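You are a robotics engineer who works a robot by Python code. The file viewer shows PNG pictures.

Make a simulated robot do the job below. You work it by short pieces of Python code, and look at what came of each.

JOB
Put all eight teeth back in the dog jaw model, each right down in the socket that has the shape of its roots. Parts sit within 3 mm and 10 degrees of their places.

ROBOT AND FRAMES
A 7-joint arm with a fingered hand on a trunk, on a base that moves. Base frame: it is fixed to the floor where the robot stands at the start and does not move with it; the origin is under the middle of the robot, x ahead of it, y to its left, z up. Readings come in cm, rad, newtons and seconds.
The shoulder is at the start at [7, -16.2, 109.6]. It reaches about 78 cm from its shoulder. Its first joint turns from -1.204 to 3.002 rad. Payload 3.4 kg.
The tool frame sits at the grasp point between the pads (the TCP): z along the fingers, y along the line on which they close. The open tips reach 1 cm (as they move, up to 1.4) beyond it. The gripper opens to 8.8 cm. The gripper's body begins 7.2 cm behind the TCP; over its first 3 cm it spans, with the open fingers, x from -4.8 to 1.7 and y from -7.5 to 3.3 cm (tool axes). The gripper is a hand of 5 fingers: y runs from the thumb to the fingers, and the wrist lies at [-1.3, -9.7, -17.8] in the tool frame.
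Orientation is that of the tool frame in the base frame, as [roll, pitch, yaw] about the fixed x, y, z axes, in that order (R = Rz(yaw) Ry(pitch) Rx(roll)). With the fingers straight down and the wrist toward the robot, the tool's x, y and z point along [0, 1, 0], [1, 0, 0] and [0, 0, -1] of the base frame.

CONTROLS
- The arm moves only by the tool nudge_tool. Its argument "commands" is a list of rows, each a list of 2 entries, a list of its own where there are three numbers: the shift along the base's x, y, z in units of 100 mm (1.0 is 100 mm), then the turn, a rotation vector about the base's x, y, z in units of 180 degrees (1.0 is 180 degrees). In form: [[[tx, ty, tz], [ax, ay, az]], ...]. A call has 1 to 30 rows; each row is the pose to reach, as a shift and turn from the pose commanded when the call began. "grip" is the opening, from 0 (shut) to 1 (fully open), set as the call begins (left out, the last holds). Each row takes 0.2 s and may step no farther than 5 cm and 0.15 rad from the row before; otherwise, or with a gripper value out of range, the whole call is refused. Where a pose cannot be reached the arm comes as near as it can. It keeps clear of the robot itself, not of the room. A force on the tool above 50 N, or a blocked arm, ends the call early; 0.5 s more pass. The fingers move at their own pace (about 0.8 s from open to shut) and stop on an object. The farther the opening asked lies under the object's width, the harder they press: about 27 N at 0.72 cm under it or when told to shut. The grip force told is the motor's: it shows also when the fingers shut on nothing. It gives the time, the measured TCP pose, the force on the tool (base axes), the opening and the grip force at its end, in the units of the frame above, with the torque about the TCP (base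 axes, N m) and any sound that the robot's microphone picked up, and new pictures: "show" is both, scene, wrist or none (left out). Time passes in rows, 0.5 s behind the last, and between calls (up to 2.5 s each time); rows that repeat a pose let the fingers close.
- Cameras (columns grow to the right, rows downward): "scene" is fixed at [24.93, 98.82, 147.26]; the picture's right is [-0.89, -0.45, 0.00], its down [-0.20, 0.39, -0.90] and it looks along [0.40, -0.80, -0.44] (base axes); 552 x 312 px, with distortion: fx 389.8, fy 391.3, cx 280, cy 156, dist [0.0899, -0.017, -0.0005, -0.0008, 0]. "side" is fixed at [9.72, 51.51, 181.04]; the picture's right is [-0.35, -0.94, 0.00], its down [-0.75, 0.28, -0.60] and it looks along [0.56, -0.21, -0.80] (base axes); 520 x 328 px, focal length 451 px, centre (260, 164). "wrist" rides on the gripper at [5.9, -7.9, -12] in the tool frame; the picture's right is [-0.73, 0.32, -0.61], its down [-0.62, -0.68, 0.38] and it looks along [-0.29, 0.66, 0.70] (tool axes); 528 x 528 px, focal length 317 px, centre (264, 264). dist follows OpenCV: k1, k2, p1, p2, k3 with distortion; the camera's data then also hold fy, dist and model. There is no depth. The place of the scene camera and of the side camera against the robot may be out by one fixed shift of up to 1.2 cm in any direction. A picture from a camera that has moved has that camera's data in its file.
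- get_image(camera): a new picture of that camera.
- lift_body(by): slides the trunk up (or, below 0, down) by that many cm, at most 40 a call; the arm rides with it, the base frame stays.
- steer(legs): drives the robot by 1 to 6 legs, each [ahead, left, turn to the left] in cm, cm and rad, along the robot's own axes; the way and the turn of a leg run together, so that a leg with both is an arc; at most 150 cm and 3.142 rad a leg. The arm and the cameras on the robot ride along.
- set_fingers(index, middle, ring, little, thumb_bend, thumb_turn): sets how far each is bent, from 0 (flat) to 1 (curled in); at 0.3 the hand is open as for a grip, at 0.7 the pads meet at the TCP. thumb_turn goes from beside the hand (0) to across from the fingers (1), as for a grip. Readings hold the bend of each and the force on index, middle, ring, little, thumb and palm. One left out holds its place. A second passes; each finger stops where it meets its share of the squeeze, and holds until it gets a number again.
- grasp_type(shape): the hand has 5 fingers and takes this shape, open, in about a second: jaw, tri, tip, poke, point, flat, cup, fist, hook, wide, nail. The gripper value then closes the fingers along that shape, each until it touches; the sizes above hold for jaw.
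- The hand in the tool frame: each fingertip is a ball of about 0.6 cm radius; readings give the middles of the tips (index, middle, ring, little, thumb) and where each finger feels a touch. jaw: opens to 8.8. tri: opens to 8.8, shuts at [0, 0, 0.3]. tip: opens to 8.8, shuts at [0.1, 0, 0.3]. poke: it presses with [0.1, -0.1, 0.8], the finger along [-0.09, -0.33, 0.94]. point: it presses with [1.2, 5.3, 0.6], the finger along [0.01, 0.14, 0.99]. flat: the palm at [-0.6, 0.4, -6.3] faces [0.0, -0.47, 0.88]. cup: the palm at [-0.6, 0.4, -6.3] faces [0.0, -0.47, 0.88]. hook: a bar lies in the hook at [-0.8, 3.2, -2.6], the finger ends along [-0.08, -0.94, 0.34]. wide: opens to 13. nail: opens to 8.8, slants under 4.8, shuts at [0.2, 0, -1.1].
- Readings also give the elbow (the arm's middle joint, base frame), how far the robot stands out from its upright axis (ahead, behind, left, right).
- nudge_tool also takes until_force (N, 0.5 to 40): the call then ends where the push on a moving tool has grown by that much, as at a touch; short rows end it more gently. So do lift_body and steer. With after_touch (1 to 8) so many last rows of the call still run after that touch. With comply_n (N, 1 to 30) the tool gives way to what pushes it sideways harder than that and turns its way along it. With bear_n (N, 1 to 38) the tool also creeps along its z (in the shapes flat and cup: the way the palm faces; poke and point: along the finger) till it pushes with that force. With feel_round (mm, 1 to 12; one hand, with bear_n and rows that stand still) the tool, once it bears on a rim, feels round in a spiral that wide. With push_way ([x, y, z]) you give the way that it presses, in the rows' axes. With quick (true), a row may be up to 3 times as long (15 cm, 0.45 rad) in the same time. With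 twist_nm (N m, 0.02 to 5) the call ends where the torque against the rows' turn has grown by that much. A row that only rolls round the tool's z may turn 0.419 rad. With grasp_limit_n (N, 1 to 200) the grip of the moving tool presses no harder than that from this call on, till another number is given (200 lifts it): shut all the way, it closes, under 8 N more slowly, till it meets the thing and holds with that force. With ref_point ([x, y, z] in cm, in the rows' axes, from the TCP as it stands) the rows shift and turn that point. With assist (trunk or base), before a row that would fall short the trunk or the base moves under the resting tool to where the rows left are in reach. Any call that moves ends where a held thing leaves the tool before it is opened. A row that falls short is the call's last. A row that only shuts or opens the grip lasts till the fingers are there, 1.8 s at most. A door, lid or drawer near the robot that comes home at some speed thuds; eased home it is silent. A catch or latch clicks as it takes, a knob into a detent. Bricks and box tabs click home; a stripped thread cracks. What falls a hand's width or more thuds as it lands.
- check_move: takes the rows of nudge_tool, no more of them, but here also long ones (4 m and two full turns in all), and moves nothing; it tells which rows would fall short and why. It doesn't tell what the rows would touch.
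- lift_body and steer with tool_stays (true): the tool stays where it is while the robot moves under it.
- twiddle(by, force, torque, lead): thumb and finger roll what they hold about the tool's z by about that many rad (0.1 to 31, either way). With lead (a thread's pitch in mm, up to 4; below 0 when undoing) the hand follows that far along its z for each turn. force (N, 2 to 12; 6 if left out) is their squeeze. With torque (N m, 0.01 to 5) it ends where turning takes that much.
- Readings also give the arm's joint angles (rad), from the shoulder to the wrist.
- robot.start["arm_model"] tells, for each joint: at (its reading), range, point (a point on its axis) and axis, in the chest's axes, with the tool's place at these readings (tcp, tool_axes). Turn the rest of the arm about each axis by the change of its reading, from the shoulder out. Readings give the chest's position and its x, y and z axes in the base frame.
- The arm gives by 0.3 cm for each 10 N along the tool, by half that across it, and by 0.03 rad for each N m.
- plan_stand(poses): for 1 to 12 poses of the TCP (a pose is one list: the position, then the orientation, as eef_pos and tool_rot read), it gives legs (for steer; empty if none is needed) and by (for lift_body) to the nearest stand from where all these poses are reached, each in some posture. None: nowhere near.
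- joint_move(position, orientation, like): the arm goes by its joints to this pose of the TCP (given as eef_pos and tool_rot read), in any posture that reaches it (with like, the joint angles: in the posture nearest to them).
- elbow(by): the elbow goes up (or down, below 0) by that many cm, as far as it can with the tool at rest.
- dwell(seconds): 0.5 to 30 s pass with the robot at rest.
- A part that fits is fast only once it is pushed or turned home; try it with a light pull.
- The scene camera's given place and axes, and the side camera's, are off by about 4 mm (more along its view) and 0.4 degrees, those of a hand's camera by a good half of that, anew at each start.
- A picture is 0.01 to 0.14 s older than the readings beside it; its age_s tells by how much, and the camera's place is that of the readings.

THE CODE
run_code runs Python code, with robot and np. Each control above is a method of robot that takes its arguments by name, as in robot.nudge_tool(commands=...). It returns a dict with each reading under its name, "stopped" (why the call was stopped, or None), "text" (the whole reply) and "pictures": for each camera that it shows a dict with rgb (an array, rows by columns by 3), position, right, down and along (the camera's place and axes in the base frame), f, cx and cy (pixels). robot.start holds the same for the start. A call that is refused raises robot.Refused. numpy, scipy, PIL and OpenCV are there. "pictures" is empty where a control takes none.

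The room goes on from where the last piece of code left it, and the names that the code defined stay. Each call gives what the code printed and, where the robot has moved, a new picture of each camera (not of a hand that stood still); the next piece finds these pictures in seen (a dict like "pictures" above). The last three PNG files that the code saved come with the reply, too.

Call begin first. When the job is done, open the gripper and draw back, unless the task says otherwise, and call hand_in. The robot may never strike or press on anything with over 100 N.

Request:
begin()

```text
The code runs in /workdir/runs/start0.
time: 0.0
eef_pos: [57.72, -5.79, 128.93]
tool_rot: [-3.141, -0.002, 1.57]
force: [0.1, 0.3, 0.7]
moment: [0.0, -0.02, 0.02]
width: 8.75
finger_force: 0.0
shape: jaw
bend: [0.3, 0.3, 0.3, 0.3, 0.3, 0.97]
finger forces: [0.0, 0.0, 0.0, 0.0, 0.0, 0.1]
fingertips: [[0.49, 4.89, 0.18], [-0.85, 5.0, 0.32], [-2.26, 5.04, -0.05], [-3.55, 4.76, -1.62], [-0.04, -4.98, 0.1]]
joint angles: [2.517, 0.031, -2.382, 0.621, -0.738, 1.41, -2.752]
elbow: [26.67, -15.11, 133.66]
trunk travel left (down, up): [-58.3, 35.7]
robot x, y, heading: [-0.13, -0.05, -0.004]
stands out: [64.1, 26.1, 26.1, 26.1]
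chest position: [-0.02, -0.05, 109.59]
chest axes: [[1.0, 0.0, -0.0009], [0.0, 1.0, 0.0009], [0.0009, -0.0009, 1.0]]
at 0 s; pictures: scene, wrist, side
```

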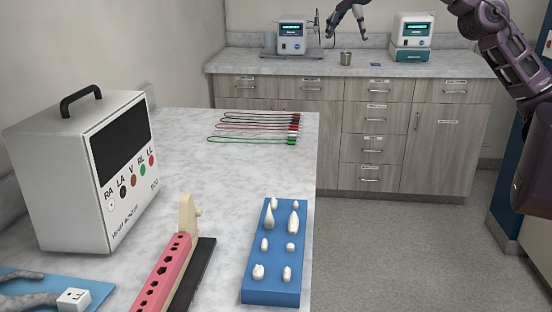

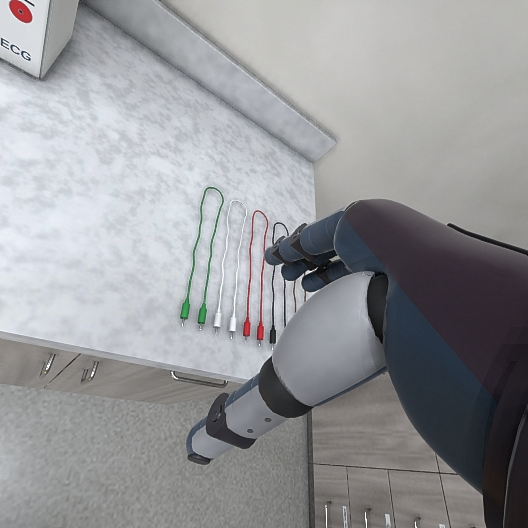

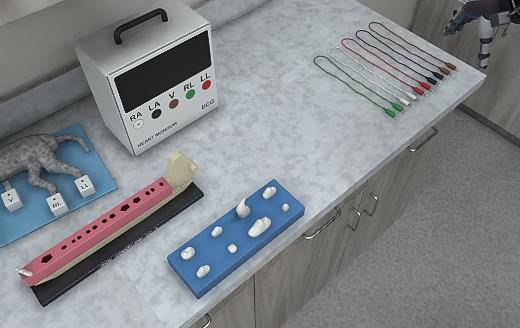

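```python
import numpy as np, cv2
from PIL import Image
S=robot.start
print({k:v for k,v in S.items() if k not in('pictures','text')})
for k,p in S['pictures'].items():
    print(k,{a:b for a,b in p.items() if a!='rgb'})
def crop(p,box,s,name):
    im=Image.fromarray(p['rgb'] if isinstance(p,dict) else p).crop(box)
    im=im.resize((int(im.width*s),int(im.height*s)),Image.BICUBIC); im.save(name)
crop(S['pictures']['side'],(0,130,330,328),4,'a.png')
crop(S['pictures']['scene'],(110,170,330,312),5,'b.png')
```

```text
{'stopped': None, 'time': 0.0, 'eef_pos': [57.72, -5.79, 128.93], 'tool_rot': [-3.141, -0.002, 1.57], 'force': [0.1, 0.3, 0.7], 'moment': [0.0, -0.02, 0.02], 'width': 8.75, 'finger_force': 0.0, 'shape': 'jaw', 'bend': [0.3, 0.3, 0.3, 0.3, 0.3, 0.97], 'finger forces': [0.0, 0.0, 0.0, 0.0, 0.0, 0.1], 'fingertips': [[0.49, 4.89, 0.18], [-0.85, 5.0, 0.32], [-2.26, 5.04, -0.05], [-3.55, 4.76, -1.62], [-0.04, -4.98, 0.1]], 'joint angles': [2.517, 0.031, -2.382, 0.621, -0.738, 1.41, -2.752], 'elbow': [26.67, -15.11, 133.66], 'trunk travel left (down, up)': [-58.3, 35.7], 'robot x, y, heading': [-0.13, -0.05, -0.004], 'stands out': [64.1, 26.1, 26.1, 26.1], 'chest position': [-0.02, -0.05, 109.59], 'chest axes': [[1.0, 0.0, -0.0009], [0.0, 1.0, 0.0009], [0.0009, -0.0009, 1.0]], 'arm_model': {'at': [2.51589, 0.03054, -2.38307, 0.62064, -0.73758, 1.40988, -2.75186], 'range': [[-1.15192, 2.96706], [-0.40143, 2.56563], [-2.56563, 2.56563], [0.03491, 2.51327], [-2.86234, 2.86234], [-1.41372, 1.41372], [-3.00197, 3.00197]], 'point': [[6.91, -9.41, 0.01], [6.91, -16.07, 0.02], [12.33, -16.35, 7.53], [26.68, -15.03, 23.9], [33.15, -13.54, 29.72], [47.8, -6.88, 37.21], [51.12, -6.88, 32.82]], 'axis': [[0.0, -1.0, 0.0009], [0.8111, -0.0005, -0.585], [0.5847, -0.0299, 0.8107],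 [-0.5449, 0.7259, 0.4198], [0.8252, 0.3754, 0.4221], [-0.3032, 0.9248, -0.2297], [0.6026, -0.0006, -0.798]], 'slides': [False, False, False, False, False, False, False], 'tcp': [57.51, -5.63, 19.44], 'tool_axes': [[0.0, 1.0, -0.0008], [1.0, 0.0, 0.001], [0.001, -0.0008, -1.0]]}}
scene {'position': array([ 24.93,  98.82, 147.26]), 'right': array([-0.8946, -0.4468,  0.    ]), 'down': array([-0.1951,  0.3907, -0.8996]), 'along': array([ 0.4019, -0.8048, -0.4367]), 'f': 389.8, 'cx': 280.0, 'cy': 156.0, 'fy': 391.3, 'dist': array([ 0.0899, -0.017 , -0.0005, -0.0008,  0.    ]), 'model': 'radial', 'age_s': 0.047}
wrist {'position': array([4.9860e+01, 6.0000e-02, 1.4093e+02]), 'right': array([ 0.3231, -0.7265,  0.6065]), 'down': array([-0.6816, -0.6232, -0.3834]), 'along': array([ 0.6565, -0.2895, -0.6966]), 'f': 317.2, 'cx': 264.0, 'cy': 264.0, 'age_s': 0.022}
side {'position': array([  9.72,  51.51, 181.04]), 'right': array([-0.3547, -0.935 ,  0.    ]), 'down': array([-0.7458,  0.2829, -0.6031]), 'along': array([ 0.5639, -0.2139, -0.7977]), 'f': 450.6, 'cx': 260.0, 'cy': 164.0, 'age_s': 0.039}
at 0 s; pictures: a.png, b.png
```

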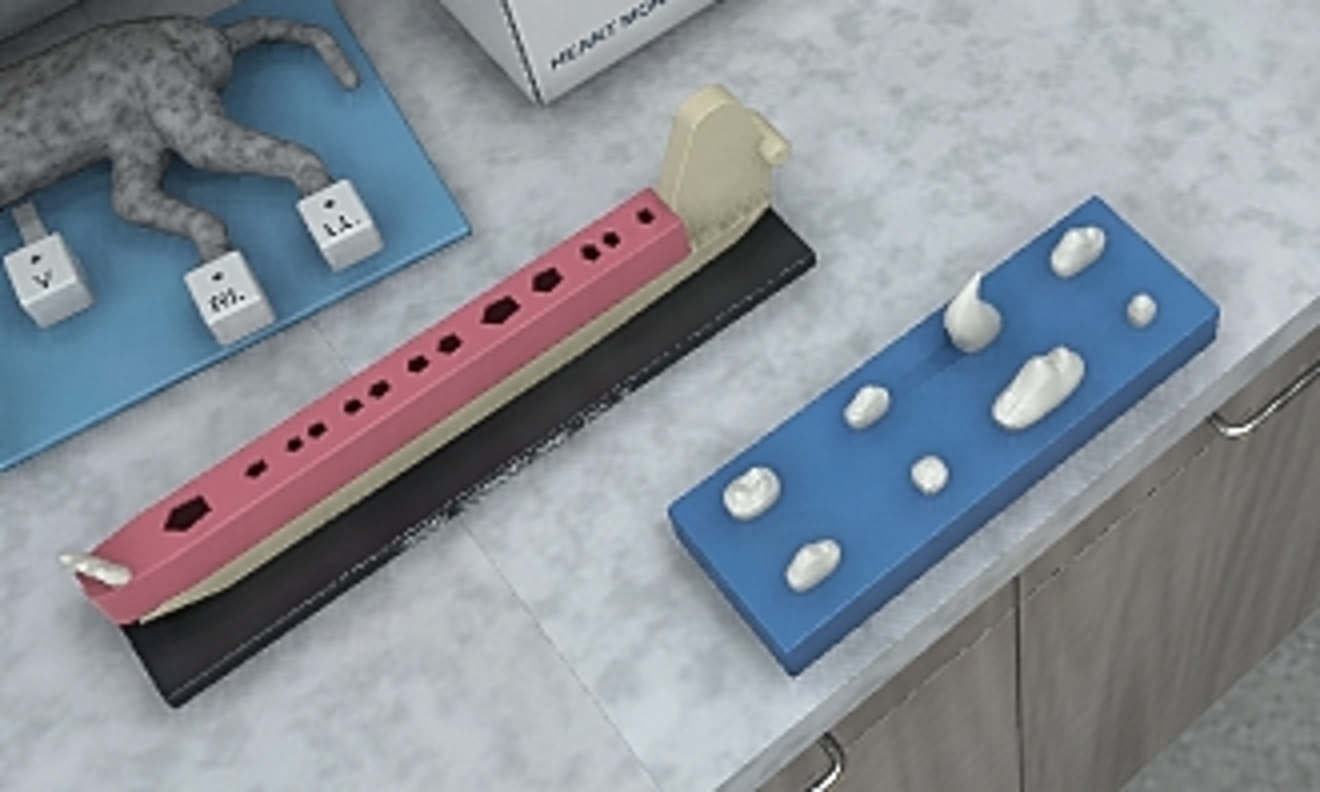

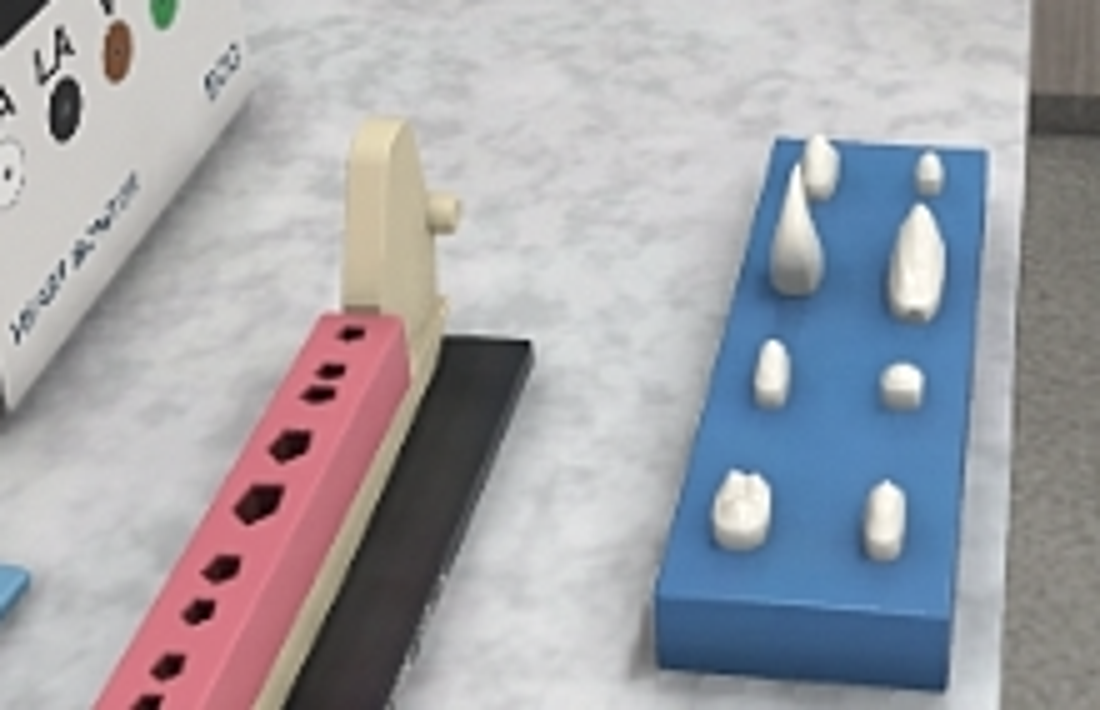

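```python
def ray(p,u,v):
    if 'dist' in p and p.get('dist') is not None:
        K=np.array([[p['f'],0,p['cx']],[0,p.get('fy',p['f']),p['cy']],[0,0,1]])
        x,y=cv2.undistortPoints(np.array([[[u,v]]],float),K,np.array(p['dist']))[0,0]
    else:
        x=(u-p['cx'])/p['f'];y=(v-p['cy'])/p['f']
    d=x*np.array(p['right'])+y*np.array(p['down'])+np.array(p['along'])
    return np.array(p['position'],float),d/np.linalg.norm(d)
def proj(p,X):
    X=np.atleast_2d(np.array(X,float))-p['position']
    c=np.stack([X@p['right'],X@p['down'],X@p['along']],1)
    if p.get('dist') is not None:
        K=np.array([[p['f'],0,p['cx']],[0,p.get('fy',p['f']),p['cy']],[0,0,1]])
        return cv2.projectPoints(c,np.zeros(3),np.zeros(3),K,np.array(p['dist']))[0][:,0]
    return np.stack([p['cx']+p['f']*c[:,0]/c[:,2],p['cy']+p['f']*c[:,1]/c[:,2]],1)
def tri(rs):
    A=np.zeros((3,3));b=np.zeros(3)
    for o,d in rs:
        M=np.eye(3)-np.outer(d,d);A+=M;b+=M@o
    X=np.linalg.solve(A,b)
    return X,[round(float(np.linalg.norm(np.cross(X-o,d))),2) for o,d in rs]
def onz(p,u,v,z):
    o,d=ray(p,u,v);return o+d*(z-o[2])/d[2]
sd=S['pictures']['side'];sc=S['pictures']['scene']
def A(x,y):return ray(sd,x/4,130+y/4)
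def B(x,y):return ray(sc,110+x/5,170+y/5)
np.set_printoptions(precision=2,suppress=True,linewidth=160)
for n,a,b in [('trayFL',(1094,197),(776,140)),('trayFR',(1219,311),(988,150)),('trayNL',(668,510),(657,596)),('trayNR',(790,655),(950,617)),('NRbot',(793,675),(946,688)),
 ('M3',(646,215),(350,333)),('M2b',(611,239),(330,371)),('M2a',(591,252),(318,394)),('M1b',(547,279),(290,445)),('M1a',(501,310),(258,502)),('P4b',(449,343),(222,569)),('P4a',(418,364),(199,610)),('canine tip',(979,272),(797,163)),('ramus',(712,90),(380,120)),('basecorner',(815,258),(531,342))]:
    print(n,*tri([A(*a),B(*b)]))
```

```text
trayFL [64.58 27.41 96.19] [0.08, 0.08]
trayFR [54.84 23.91 96.42] [0.03, 0.03]
trayNL [54.37 55.01 95.74] [0.06, 0.06]
trayNR [44.74 51.27 95.73] [0.03, 0.03]
NRbot [44.86 51.41 92.6 ] [0.07, 0.07]
M3 [70.09 51.82 99.53] [0.14, 0.14]
M2b [69.24 53.97 99.53] [0.16, 0.16]
M2a [68.8  55.17 99.49] [0.14, 0.14]
M1b [67.92 57.74 99.44] [0.11, 0.11]
M1a [66.95 60.42 99.37] [0.14, 0.14]
P4b [65.87 63.33 99.36] [0.11, 0.11]
P4a [65.19 65.05 99.4 ] [0.14, 0.14]
canine tip [ 58.62  36.38 101.75] [0.03, 0.03]
ramus [ 72.09  46.62 105.82] [0.09, 0.09]
basecorner [67.89 43.42 93.94] [0.2, 0.2]
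at 0 s; pictures: none, as the robot has not moved
```

```python
from scipy.spatial.transform import Rotation as Rot
th0=0.352
U=np.array([np.cos(th0),np.sin(th0),0]);V=np.array([-np.sin(th0),np.cos(th0),0]);Z=np.array([0,0,1.])
C=np.stack([U,V,Z],1)
def W(u,v,z):return C@np.array([u,v,z],float)
def L(X):return C.T@np.array(X,float)
for px in [(180,328),(330,205),(486,76)]: print('edge',L(onz(sd,*px,92.5)))
for n,a in [('canine sock',(187,514)),('P1',(257,468)),('M3',(646,215))]:
    print(n,L(onz(sd,a[0]/4,130+a[1]/4,99.45)))
for px in [(136,156),(218,108)]: print('ecg',L(onz(sd,*px,92.5)))
print(tri([ray(sd,162,13),ray(sc,97,88)]))
poses=[[list(W(u,v,101)),[np.pi,0,np.pi/2+th0]] for u,v in [(62,7),(62,30),(68,7),(84,24),(84,52)]]
poses=[list(p[0])+list(p[1]) for p in poses]
print(robot.plan_stand(poses=poses)['text'])
```

```text
edge [57.58 38.83 92.5 ]
edge [57.93 -3.29 92.5 ]
edge [ 58.73 -69.09  92.5 ]
canine sock [83.33 51.35 99.45]
P1 [83.38 47.62 99.45]
M3 [83.55 24.49 99.45]
ecg [99.63 22.88 92.5 ]
ecg [99.35 -2.75 92.5 ]
(array([ 97.76,  41.24, 122.54]), [0.32, 0.32])
legs: [[15.0, 52.5, 0.0], [0.0, 0.0, 0.262]]
by: -10.0
at 0 s; pictures: scene, wrist, side
```

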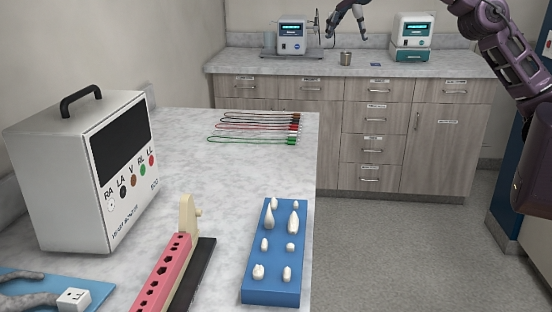

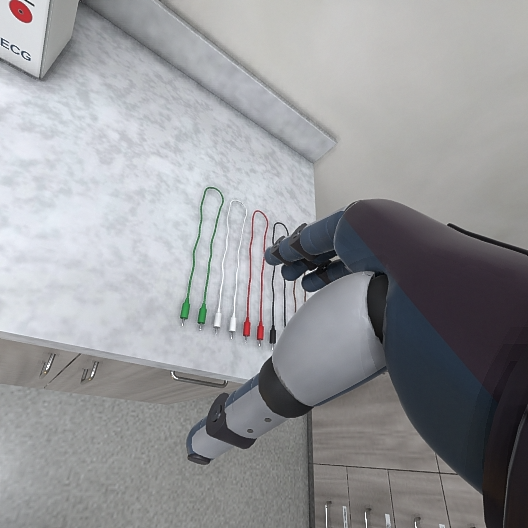

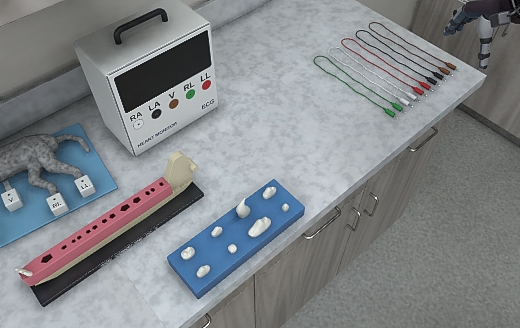

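```python
from scipy.optimize import least_squares
am=S['arm_model'];q0=np.array(am['at']);rg=np.array(am['range']);AP=np.array(am['point']);AX=np.array(am['axis'])
def fk(q):
    R=np.eye(3);t=np.zeros(3);pts=[]
    for i in range(7):
        pts.append(R@AP[i]+t)
        Ri=Rot.from_rotvec(AX[i]/np.linalg.norm(AX[i])*(q[i]-q0[i])).as_matrix()
        t=t+R@(AP[i]-Ri@AP[i]);R=R@Ri
    return R@np.array(am['tcp'])+t,R@np.array(am['tool_axes']).T,pts
Rd=np.array([[0,1,0],[1,0,0],[0,0,-1.]])
mid=rg.mean(1);half=(rg[:,1]-rg[:,0])/2
def ik(p,R,qi):
    def f(q):
        pp,RR,_=fk(q)
        return np.r_[(pp-p),30*Rot.from_matrix(RR@R.T).as_rotvec(),0.2*((q-mid)/half)**3]
    r=least_squares(f,np.clip(qi,rg[:,0]+.01,rg[:,1]-.01),bounds=(rg[:,0],rg[:,1]))
    return r.x,np.linalg.norm(r.fun[:6])
for h in [100,110,120,130]:
  for vr in [40]:
    print('h',h,'vr',vr)
    for u,v,z in [(62,7,98),(62,30,98),(84,24,101),(84,52,101),(84,52,110)]:
        q,e=ik(np.array([u-25,v-vr,z-h]),Rd,np.array([1.5,0.3,-1,1.2,-1,0.8,-1.5]))
        print('  ',(u,v,z),q,round(e,2),'elbow',fk(q)[2][3]+[25,vr,h])
```

```text
h 100 vr 40
   (62, 7, 98) [ 0.48  2.08 -0.19  2.19 -1.33  1.   -2.6 ] 0.0 elbow [ 27.71  -3.33 114.21]
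   (62, 30, 98) [ 2.63  0.78 -2.04  2.4  -1.49  1.25 -1.6 ] 0.0 elbow [ 44.62   4.   120.11]
   (84, 24, 101) [ 2.26  0.64 -2.02  1.46 -1.48  1.15 -2.34] 0.0 elbow [ 53.05   7.61 115.81]
   (84, 52, 101) [ 2.19 -0.14 -2.    0.93 -1.33  1.22 -2.11] 0.0 elbow [ 57.26  30.89 116.49]
   (84, 52, 110) [ 2.24 -0.37 -2.19  0.31 -0.96  1.41 -2.52] 0.11 elbow [ 54.78  37.37 116.1 ]
h 110 vr 40
   (62, 7, 98) [ 0.43  2.03 -0.48  2.34 -1.72  0.75 -2.38] 0.0 elbow [ 28.99  -4.36 122.41]
   (62, 30, 98) [ 2.39  0.72 -2.18  2.51 -1.88  1.18 -1.33] 1.46 elbow [ 50.08   5.44 127.05]
   (84, 24, 101) [ 2.04  0.72 -1.98  1.63 -1.75  1.06 -2.16] 0.0 elbow [ 54.58   5.47 120.39]
   (84, 52, 101) [ 2.02 -0.08 -2.    1.16 -1.59  1.12 -1.86] 0.0 elbow [ 59.93  29.04 122.3 ]
   (84, 52, 110) [ 2.17 -0.13 -2.    0.96 -1.36  1.2  -2.08] 0.0 elbow [ 57.53  30.59 126.2 ]
h 120 vr 40
   (62, 7, 98) [ 0.33  1.84 -0.7   2.35 -2.24  0.69 -2.1 ] 0.0 elbow [ 31.83  -6.3  126.98]
   (62, 30, 98) [ 2.05  0.63 -2.33  2.51 -2.36  1.22 -1.06] 1.86 elbow [ 56.1    7.53 130.42]
   (84, 24, 101) [ 1.78  0.75 -1.92  1.68 -2.03  0.99 -2.02] 0.0 elbow [ 55.94   4.75 124.14]
   (84, 52, 101) [ 1.8  -0.07 -2.    1.21 -1.86  1.07 -1.7 ] 0.0 elbow [ 61.99  28.67 125.94]
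   (84, 52, 110) [ 2.   -0.08 -2.    1.17 -1.62  1.11 -1.84] 0.0 elbow [ 60.18  28.95 131.75]
h 130 vr 40
   (62, 7, 98) [ 0.47  1.6  -1.09  2.22 -2.64  0.67 -1.96] 0.0 elbow [ 33.77  -7.03 129.31]
   (62, 30, 98) [ 1.6   0.66 -2.32  2.44 -2.77  1.39 -1.03] 0.01 elbow [ 57.63   6.63 128.92]
   (84, 24, 101) [ 1.49  0.73 -1.84  1.6  -2.28  0.91 -1.94] 0.0 elbow [ 56.57   5.31 127.23]
   (84, 52, 101) [ 1.54 -0.09 -1.98  1.12 -2.11  1.04 -1.64] 0.0 elbow [ 62.41  29.21 128.  ]
   (84, 52, 110) [ 1.78 -0.07 -2.    1.21 -1.88  1.07 -1.69] 0.0 elbow [ 62.12  28.69 135.21]
at 0 s; pictures: none, as the robot has not moved
```

```python
r=robot.lift_body(by=6);print(r['stopped'],r['eef_pos'])
r=robot.steer(legs=[[0,0,th0],[0,45,0],[22,0,0]]);print(r['text'])
```

```text
None [57.74, -5.82, 135.05]
time: 8.1
eef_pos: [51.81, 26.48, 134.97]
tool_rot: [-3.14, 0.0, 1.921]
force: [-0.1, 0.0, 0.1]
moment: [-0.02, 0.0, -0.01]
width: 8.75
finger_force: 0.1
shape: jaw
bend: [0.3, 0.3, 0.3, 0.3, 0.3, 0.97]
finger forces: [0.0, 0.0, 0.1, 0.1, 0.1, 0.0]
fingertips: [[0.49, 4.89, 0.18], [-0.85, 5.0, 0.32], [-2.26, 5.04, -0.05], [-3.55, 4.76, -1.62], [-0.04, -4.98, 0.1]]
joint angles: [2.515, 0.031, -2.381, 0.62, -0.74, 1.41, -2.751]
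elbow: [26.17, 7.03, 139.64]
trunk travel left (down, up): [-64.3, 29.7]
robot x, y, heading: [-4.27, 11.65, 0.358]
stands out: [64.1, 26.1, 26.1, 26.1]
chest position: [-4.41, 12.22, 115.73]
chest axes: [[0.9387, 0.3447, -0.0008], [-0.3447, 0.9387, 0.0009], [0.0011, -0.0005, 1.0]]
stops so far: 1
stopped in leg 2: the robot was blocked (the scanner: something stands in the base's way); the commanded pose is now the measured one
at 8 s; pictures: scene, wrist, side
```

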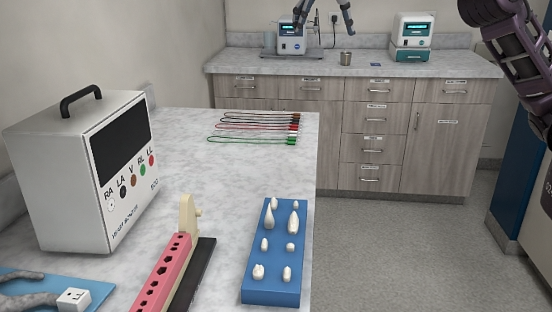

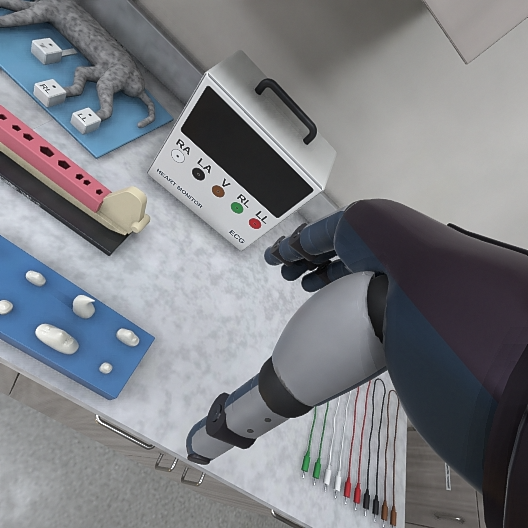

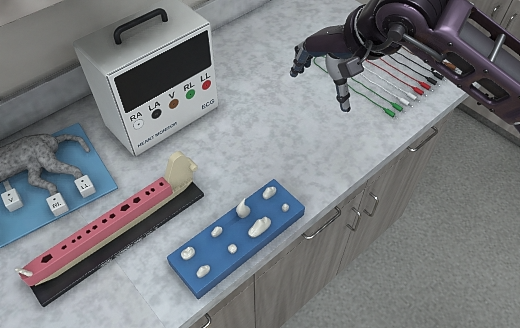

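```python
last=r
def pose(r=None):
    r=r or last
    return np.array(r['eef_pos'],float),Rot.from_euler('xyz',r['tool_rot']).as_matrix()
def rows_to(dp,rv,step=3.0,astep=0.12,hold=0):
    n=int(max(1,np.ceil(np.linalg.norm(dp)/step),np.ceil(np.linalg.norm(rv)/astep)))
    rows=[[list(map(float,np.array(dp)*k/n/10)),list(map(float,np.array(rv)*k/n/np.pi))] for k in range(1,n+1)]
    return rows+[rows[-1]]*hold
def nudge(dp=(0,0,0),rv=(0,0,0),step=3.0,astep=0.12,hold=0,**kw):
    global last
    last=robot.nudge_tool(commands=rows_to(np.array(dp,float),np.array(rv,float),step,astep,hold),**kw)
    if last['stopped']:print('STOP:',last['stopped'])
    return last
def delta(p,R):
    p0,R0=pose()
    return (np.zeros(3) if p is None else np.array(p)-p0),(np.zeros(3) if R is None else Rot.from_matrix(R@R0.T).as_rotvec())
def goto(p=None,R=None,**kw):
    return nudge(*delta(p,R),**kw)
def check(p=None,R=None):
    return robot.check_move(commands=rows_to(*delta(p,R)))['text']
R0=C@Rd
def Rz(a):return Rot.from_rotvec([0,0,a]).as_matrix()
def Rax(ax,a):return Rot.from_rotvec(np.array(ax,float)*a).as_matrix()
def st(r=None):
    r=r or last;p,R=pose(r)
    print('uvz',L(p),'rot',np.degrees(L(Rot.from_matrix(R@R0.T).as_rotvec())),'F',L(r['force']),'w',r['width'],'ff',r['finger_force'],'q',r['joint angles'])
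camalong=np.array([-0.29,0.66,0.70])
for yaw,t in [(0.8,0.8),(1.2,0.8),(0,1.0),(1.5,0.5)]:
    R=Rz(yaw)@Rax(V,t)@R0
    print(yaw,t,L(R@camalong),check(W(42,14,130),R))
```

```text
0.8 0.8 [ 0.18 -0.23 -0.96] would fall short: row 1, 2, 3, 4, 5, 6, 7, 8, 9, 10 (row 1: joint 3, 6 at its end (1 is at the shoulder); short by 0.6 cm and 0.035 rad; the last pose is in reach with the trunk moved by 15.0 cm; with assist the robot looks for a place from which the rows are in reach)
fingertips at the last pose, as now bent (base frame): [[35.3, 30.9, 126.4], [36.6, 30.3, 126.3], [37.9, 30.0, 126.5], [39.5, 30.4, 127.8], [33.0, 24.5, 133.6]]
1.2 0.8 [ 0.25 -0.14 -0.96] would fall short: row 2, 3, 4, 5, 6, 7, 8, 9, 10, 11, 12 (row 2: joint 3, 6 at its end (1 is at the shoulder); short by 1.4 cm and 0.122 rad; the last pose is in reach with the trunk moved by 15.0 cm; with assist the robot looks for a place from which the rows are in reach)
fingertips at the last pose, as now bent (base frame): [[34.0, 31.0, 126.4], [35.4, 31.0, 126.3], [36.8, 31.2, 126.5], [38.1, 32.1, 127.8], [34.4, 24.1, 133.6]]
0 1.0 [-0.23 -0.29 -0.93] would fall short: row 1, 2, 3, 4, 5, 6, 7, 8, 9 (row 1: joint 3, 6 at its end (1 is at the shoulder); short by 1.2 cm and 0.07 rad; the last pose is in reach with the trunk moved by 25.0 cm; with assist the robot looks for a place from which the rows are in reach)
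fingertips at the last pose, as now bent (base frame): [[36.6, 29.0, 125.9], [37.0, 27.7, 125.7], [37.8, 26.5, 125.9], [39.4, 25.7, 126.9], [31.8, 26.7, 134.2]]
1.5 0.5 [ 0.31  0.22 -0.93] would fall short: row 4, 5, 6, 7, 8, 9, 10, 11, 12, 13, 14 (row 4: joint 6, 7 at its end (1 is at the shoulder); short by 1.0 cm and 0.105 rad; the last pose is in reach with the trunk moved by 10.0 cm; with assist the robot looks for a place from which the rows are in reach)
fingertips at the last pose, as now bent (base frame): [[32.8, 31.6, 127.6], [34.1, 32.0, 127.4], [35.4, 32.6, 127.7], [36.5, 33.5, 129.2], [35.7, 23.4, 132.4]]
at 8 s; pictures: scene, wrist, side
```

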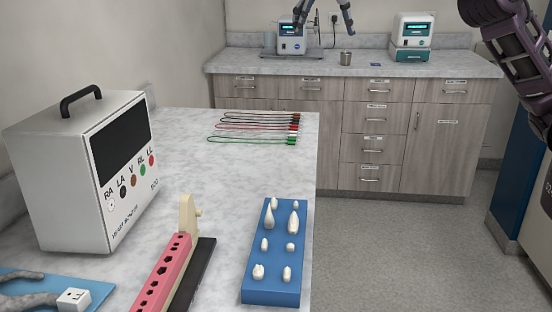

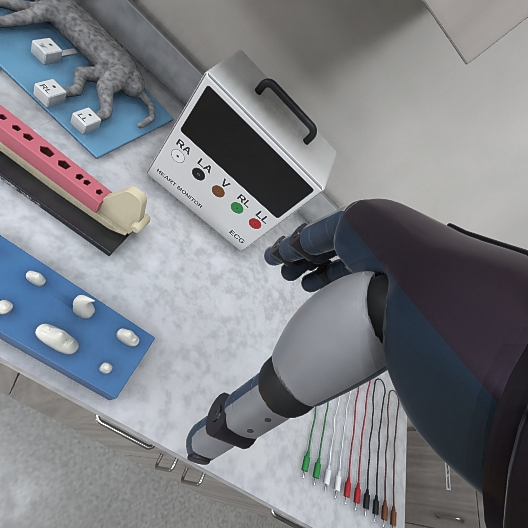

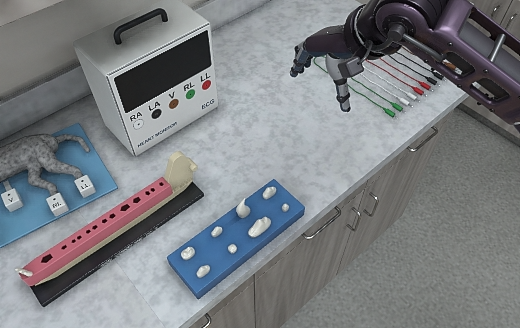

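```python
camp=np.array([5.9,-7.9,-12.]);camalong/=np.linalg.norm(camalong)
def chest(r=None):
    r=r or last
    return np.array(r['chest position']),np.array(r['chest axes']).T
def fkw(q,r=None):
    cp,cR=chest(r);p,R,pts=fk(q)
    return cp+cR@p,cR@R,[cp+cR@x for x in pts]
qc=np.array(last['joint angles'])
tgt=W(5,55,20)
def f(q):
    p,R,pts=fkw(q);c=p+R@camp;d=tgt-c;d/=np.linalg.norm(d)
    return np.r_[10*(R@camalong-d),0.12*(p-W(38,25,120)),0.3*(q-qc),2*((q-mid)/half)**5]
rng=np.random.default_rng(0);res=[]
for k in range(12):
    s=least_squares(f,np.clip(qc+rng.normal(0,0.8,7)*(k>0),rg[:,0]+.01,rg[:,1]-.01),bounds=(rg[:,0],rg[:,1]));res.append((s.cost,s.x))
res.sort(key=lambda t:t[0])
for c,q in res[:12:2]:
    p,R,pts=fkw(q);print(round(c,2),q,L(p),'toolz',L(R[:,2]),'cam',L(R@camalong),'elb',L(pts[3]),'wr',L(pts[5]))
```

```text
0.38 [ 2.21  0.38 -1.83  1.7  -0.51  1.04 -1.41] [ 36.86  25.14 118.64] toolz [-0.61  0.72 -0.33] cam [-0.32  0.29 -0.9 ] elb [ 31.26 -12.08 132.81] wr [ 42.53  11.64 132.69]
0.38 [ 2.21  0.38 -1.83  1.7  -0.51  1.04 -1.41] [ 36.86  25.14 118.64] toolz [-0.61  0.72 -0.33] cam [-0.32  0.29 -0.9 ] elb [ 31.26 -12.08 132.81] wr [ 42.53  11.64 132.69]
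0.38 [ 2.21  0.38 -1.83  1.7  -0.51  1.04 -1.41] [ 36.86  25.14 118.64] toolz [-0.61  0.72 -0.33] cam [-0.32  0.29 -0.9 ] elb [ 31.26 -12.08 132.81] wr [ 42.53  11.64 132.69]
0.38 [ 2.21  0.38 -1.83  1.7  -0.51  1.04 -1.41] [ 36.86  25.14 118.64] toolz [-0.61  0.72 -0.33] cam [-0.32  0.29 -0.9 ] elb [ 31.26 -12.08 132.81] wr [ 42.53  11.64 132.69]
0.38 [ 2.21  0.38 -1.83  1.7  -0.51  1.04 -1.41] [ 36.86  25.14 118.64] toolz [-0.61  0.72 -0.33] cam [-0.32  0.29 -0.9 ] elb [ 31.26 -12.08 132.81] wr [ 42.53  11.64 132.69]
0.38 [ 2.21  0.38 -1.83  1.7  -0.51  1.04 -1.41] [ 36.86  25.14 118.64] toolz [-0.61  0.72 -0.33] cam [-0.32  0.29 -0.9 ] elb [ 31.26 -12.08 132.81] wr [ 42.53  11.64 132.69]
at 8 s; pictures: none, as the robot has not moved
```

```python
def eul(R):return list(map(float,Rot.from_matrix(R).as_euler('xyz')))
def jm(p,R,like=None):
    global last
    kw={} if like is None else {'like':list(map(float,like))}
    last=robot.joint_move(position=list(map(float,p)),orientation=eul(R),**kw)
    if last['stopped']:print('STOP:',last['stopped'])
    return last
q=res[0][1];p,R,_=fkw(q)
jm(p+[0,0,3],R,q);print(last['text'])
```

```text
time: 10.7
eef_pos: [25.91, 36.28, 121.67]
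tool_rot: [-1.923, -0.324, 1.171]
force: [-0.4, 0.0, -0.2]
moment: [0.05, -0.02, 0.02]
width: 8.77
finger_force: 0.0
shape: jaw
bend: [0.3, 0.3, 0.3, 0.3, 0.3, 0.97]
finger forces: [0.1, 0.1, 0.0, 0.0, 0.1, 0.0]
fingertips: [[0.49, 4.89, 0.18], [-0.85, 5.0, 0.32], [-2.26, 5.04, -0.05], [-3.55, 4.76, -1.62], [-0.04, -4.98, 0.1]]
joint angles: [2.278, 0.358, -1.84, 1.634, -0.436, 1.096, -1.433]
elbow: [32.53, -0.68, 134.54]
trunk travel left (down, up): [-64.3, 29.7]
robot x, y, heading: [-4.27, 11.65, 0.358]
stands out: [47.9, 26.1, 26.1, 31.2]
chest position: [-4.42, 12.22, 115.76]
chest axes: [[0.9387, 0.3447, -0.0007], [-0.3447, 0.9387, 0.0009], [0.001, -0.0006, 1.0]]
stops so far: 1
at 11 s; pictures: scene, wrist, side
```

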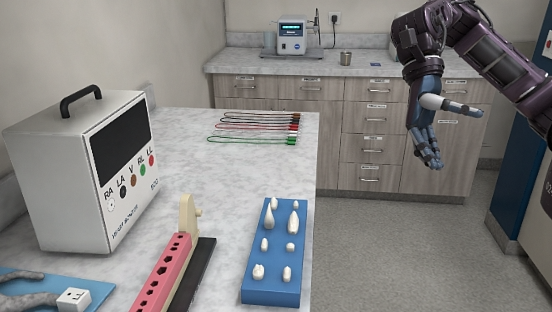

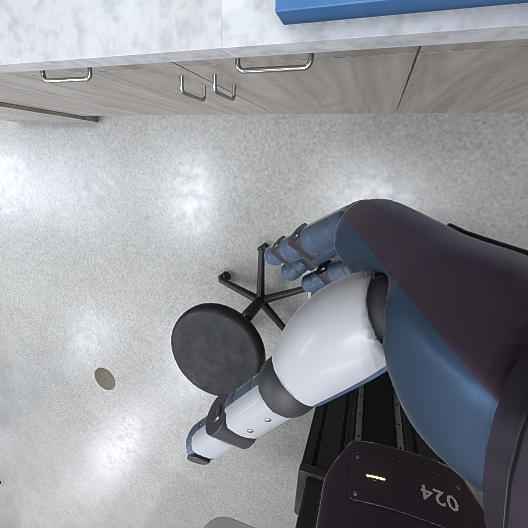

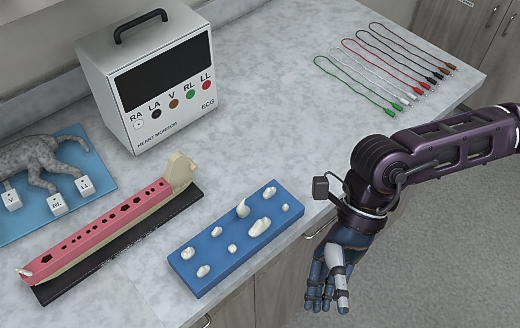

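```python
w=seen['wrist']
crop(w,(150,220,400,528),3.5,'a.png')
for n,px,z in [('hub',(260,299),10),('foot1',(221,278),7),('foot2',(262,247),7),('foot3',(305,289),7),('foot4',(284,329),7),('wheel1',(226,275),3),('kick',(260,114),0),('handle',(275,69),84)]:
    print(n,L(onz(w,*px,z)))
for z in (45,50,55,60):print(z,L(onz(w,218,348,z)),L(onz(w,218,303,z)))
print(L([-4.27,11.65,0]))
```

```text
hub [-15.07  61.29  10.  ]
foot1 [-9.44 82.17  7.  ]
foot2 [ 8.33 62.5   7.  ]
foot3 [-7.87 41.92  7.  ]
foot4 [-29.33  49.88   7.  ]
wheel1 [-9.14 81.45  3.  ]
kick [62.36 68.4   0.  ]
handle [57.22 36.43 84.  ]
45 [-20.45  64.8   45.  ] [-2.7  64.86 45.  ]
50 [-16.82  62.33  50.  ] [-0.06 62.38 50.  ]
55 [-13.2   59.85  55.  ] [ 2.57 59.9  55.  ]
60 [-9.57 57.38 60.  ] [ 5.21 57.43 60.  ]
[ 0.01 12.41  0.  ]
at 11 s; pictures: a.png
```

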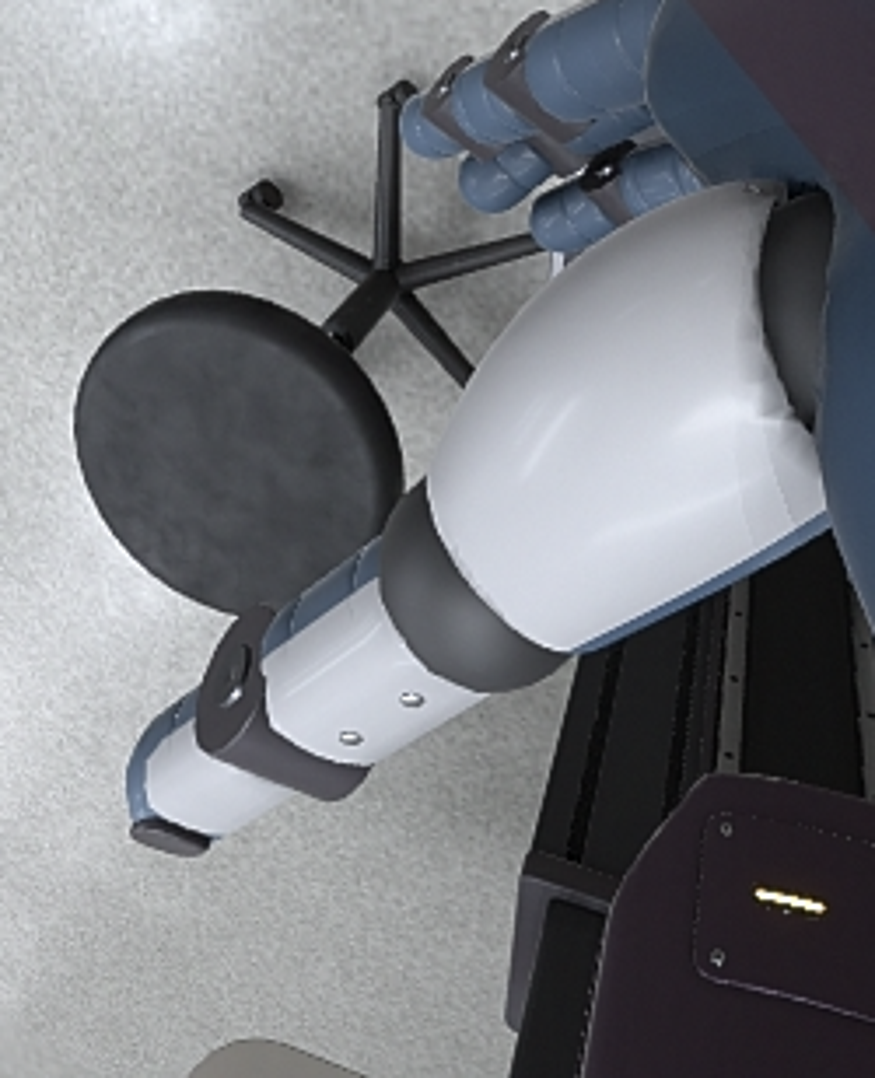

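```python
last=robot.steer(legs=[[22,0,0],[0,20,0]]);print(last['text']);print(L(last['chest position']))
```

```text
time: 14.0
eef_pos: [39.86, 62.5, 121.76]
tool_rot: [-1.922, -0.321, 1.169]
force: [-0.5, 0.9, -0.1]
moment: [0.0, 0.0, -0.04]
width: 8.77
finger_force: 0.1
shape: jaw
bend: [0.3, 0.3, 0.3, 0.3, 0.3, 0.97]
finger forces: [0.0, 0.0, 0.0, 0.0, 0.0, 0.0]
fingertips: [[0.49, 4.89, 0.18], [-0.85, 5.0, 0.32], [-2.26, 5.04, -0.05], [-3.55, 4.76, -1.62], [-0.04, -4.98, 0.1]]
joint angles: [2.276, 0.358, -1.84, 1.632, -0.433, 1.098, -1.433]
elbow: [46.61, 26.02, 134.63]
trunk travel left (down, up): [-64.3, 29.7]
robot x, y, heading: [9.2, 38.48, 0.351]
stands out: [48.0, 26.1, 26.1, 31.1]
chest position: [9.67, 38.3, 115.77]
chest axes: [[0.9392, 0.3434, -0.0008], [-0.3434, 0.9392, 0.0002], [0.0008, 0.0, 1.0]]
stops so far: 1
[ 22.28  32.62 115.77]
at 14 s; pictures: scene, wrist, side
```

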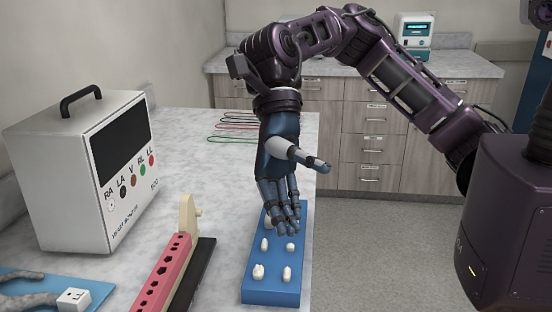

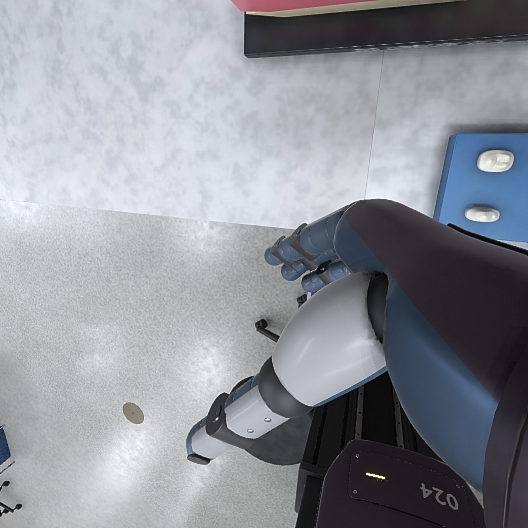

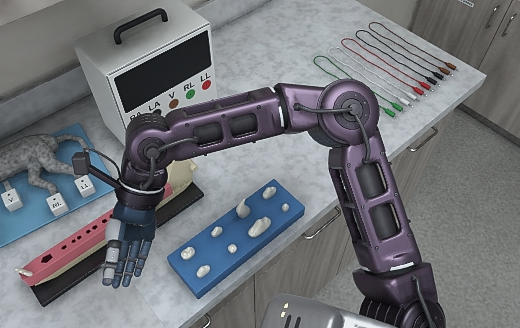

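```python
last=robot.grasp_type(shape='tip');print(last['fingertips'],last['bend'])
def ikw(p,R,qi=None):
    cp,cR=chest();return ik(cR.T@(np.array(p)-cp),cR.T@R,np.array(last['joint angles']) if qi is None else qi)
# camera axes in the tool frame
p,R=pose();w=robot.get_image(camera='wrist')['pictures']['wrist']
camR=R.T@np.stack([w['right'],w['down'],w['along']],1);camp=R.T@(w['position']-p);print(camR,camp)
def camPose(c,along,right):
    a=np.array(along,float);a/=np.linalg.norm(a);r=np.array(right,float);r-=a*(r@a);r/=np.linalg.norm(r)
    Rc=np.stack([r,np.cross(a,r),a],1);R=Rot.from_matrix(Rc@camR.T).as_matrix()
    return np.array(c)-R@camp,R
for c in [(80,38,125),(80,28,125),(62,15,123)]:
  for ang in (-0.6,-0.3,0,0.3,0.6):
    p,R=camPose(W(*c),-Z,Rz(ang)@(-V));q,e=ikw(p,R);print(c,ang,L(p),q,round(e,2))
for u,v,z in [(62,7,98),(62,20,98),(62,30,98),(84,24,101),(84,52,101),(84,52,108)]:
    print((u,v,z),*ikw(W(u,v,z),R0))
```

```text
[[-0.02, 4.78, 0.25], [-0.83, -0.14, -3.6], [-2.11, -0.72, -4.12], [-3.13, -0.75, -4.8], [-0.04, -4.98, 0.1]] [0.31, 0.9, 0.92, 0.93, 0.33, 0.97]
[[-0.73 -0.62 -0.29]
 [ 0.32 -0.68  0.66]
 [-0.61  0.38  0.69]] [  5.79  -7.9  -12.09]
(80, 38, 125) -0.6 [ 77.97  40.13 109.72] [ 2.11  0.2  -2.01  1.35 -1.1   1.12 -0.83] 0.0
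(80, 38, 125) -0.3 [ 77.43  39.43 109.72] [ 2.08  0.23 -2.    1.28 -1.    1.14 -1.24] 0.0
(80, 38, 125) 0 [ 77.12  38.61 109.72] [ 2.05  0.21 -2.01  1.16 -0.88  1.2  -1.66] 0.0
(80, 38, 125) 0.3 [ 77.07  37.73 109.72] [ 2.02  0.15 -2.05  0.98 -0.74  1.31 -2.09] 0.0
(80, 38, 125) 0.6 [ 77.28  36.88 109.72] [ 2.06 -0.04 -2.48  0.71 -0.25  1.41 -2.64] 0.06
(80, 28, 125) -0.6 [ 77.97  30.13 109.72] [ 2.14  0.47 -2.04  1.5  -1.13  1.13 -0.95] 0.0
(80, 28, 125) -0.3 [ 77.43  29.43 109.72] [ 2.11  0.48 -2.04  1.42 -1.02  1.16 -1.37] 0.0
(80, 28, 125) 0 [ 77.12  28.61 109.72] [ 2.09  0.45 -2.06  1.28 -0.89  1.22 -1.79] 0.0
(80, 28, 125) 0.3 [ 77.07  27.73 109.72] [ 2.06  0.39 -2.11  1.11 -0.76  1.32 -2.21] 0.0
(80, 28, 125) 0.6 [ 77.28  26.88 109.72] [ 2.1   0.22 -2.41  0.88 -0.41  1.41 -2.72] 0.02
(62, 15, 123) -0.6 [ 59.97  17.13 107.72] [ 2.34  1.2  -2.02  2.32 -1.33  1.31 -0.76] 0.0
(62, 15, 123) -0.3 [ 59.43  16.43 107.72] [ 2.3   1.22 -2.    2.24 -1.24  1.32 -1.17] 0.0
(62, 15, 123) 0 [ 59.12  15.61 107.72] [ 2.3   1.21 -2.04  2.14 -1.14  1.33 -1.58] 0.0
(62, 15, 123) 0.3 [ 59.07  14.73 107.72] [ 2.31  1.15 -2.1   2.03 -1.04  1.35 -1.96] 0.0
(62, 15, 123) 0.6 [ 59.28  13.88 107.72] [ 2.33  1.06 -2.18  1.92 -0.94  1.38 -2.34] 0.0
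(62, 7, 98) [ 1.55  1.48 -1.55  2.43 -2.12  1.22 -2.09] 0.0044201281387131214
(62, 20, 98) [ 2.13  0.85 -2.21  2.51 -2.21  1.23 -1.35] 0.1756259605586057
(62, 30, 98) [ 2.22  0.33 -2.25  2.41 -2.1   1.14 -0.95] 0.0041394091966502605
(84, 24, 101) [ 1.89  0.5  -1.98  1.5  -1.86  1.01 -1.99] 0.0005845135373102927
(84, 52, 101) [ 1.65 -0.4  -1.61  0.54 -2.02  1.23 -2.12] 0.18791734968251247
(84, 52, 108) [ 1.79 -0.4  -1.58  0.51 -1.91  1.29 -2.18] 0.7589186265010933
at 15 s; pictures: scene, wrist, side
```

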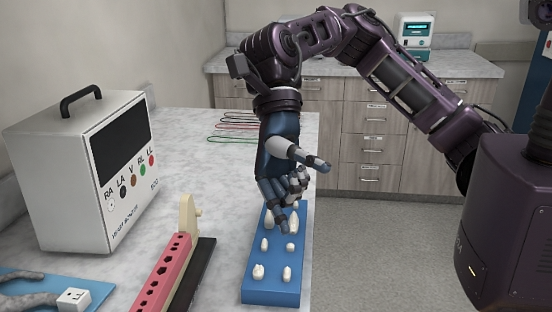

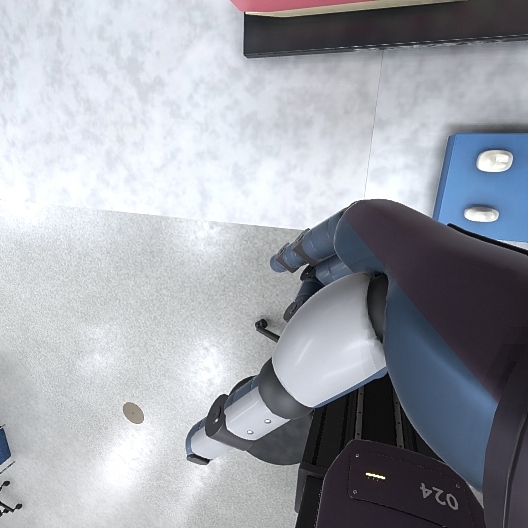

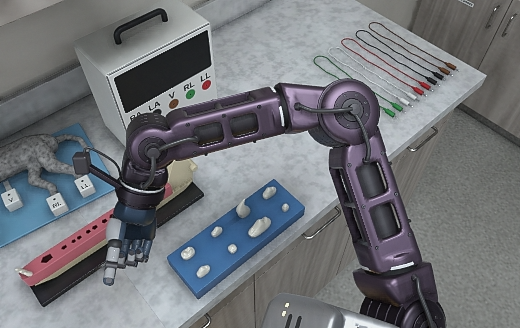

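```python
import pickle
views=[]
def snap(tag='',save=None,keep=True):
    global last
    r=robot.get_image(camera='wrist');w=dict(r['pictures']['wrist']);w['tag']=tag
    if 'eef_pos' in r: last=r
    w['p'],w['R']=pose()
    if keep:views.append(w)
    if save:Image.fromarray(w['rgb']).resize((1056,1056),Image.BICUBIC).save(save)
    return w
p,R=camPose(W(77,45,124),-Z,-V)
print(check(p,R))
goto(p,R,grip=0.3,hold=2);st();snap('jaw',save='a.png')
p,R=camPose(W(77,35,124),-Z,-V)
goto(p,R,hold=2);st();snap('jaw',save='b.png')
```

```text
every row is in reach
fingertips at the last pose, as now bent (base frame): [[57.3, 68.1, 105.5], [55.4, 66.1, 111.3], [55.1, 64.7, 111.5], [54.9, 63.6, 111.7], [50.0, 68.8, 112.0]]
uvz [ 74.21  45.69 108.82] rot [ 30.43  35.48 -32.1 ] F [-0.86 -0.32  0.4 ] w 2.54 ff 0.0 q [2.108, 0.049, -2.087, 1.203, -0.78, 1.08, -1.545]
uvz [ 74.02  35.44 108.67] rot [ 30.24  34.83 -32.  ] F [ 0.15 -0.16  1.2 ] w 2.54 ff 0.0 q [2.136, 0.344, -2.094, 1.438, -0.885, 1.079, -1.595]
at 19 s; pictures: scene, wrist, side, a.png, b.png
```

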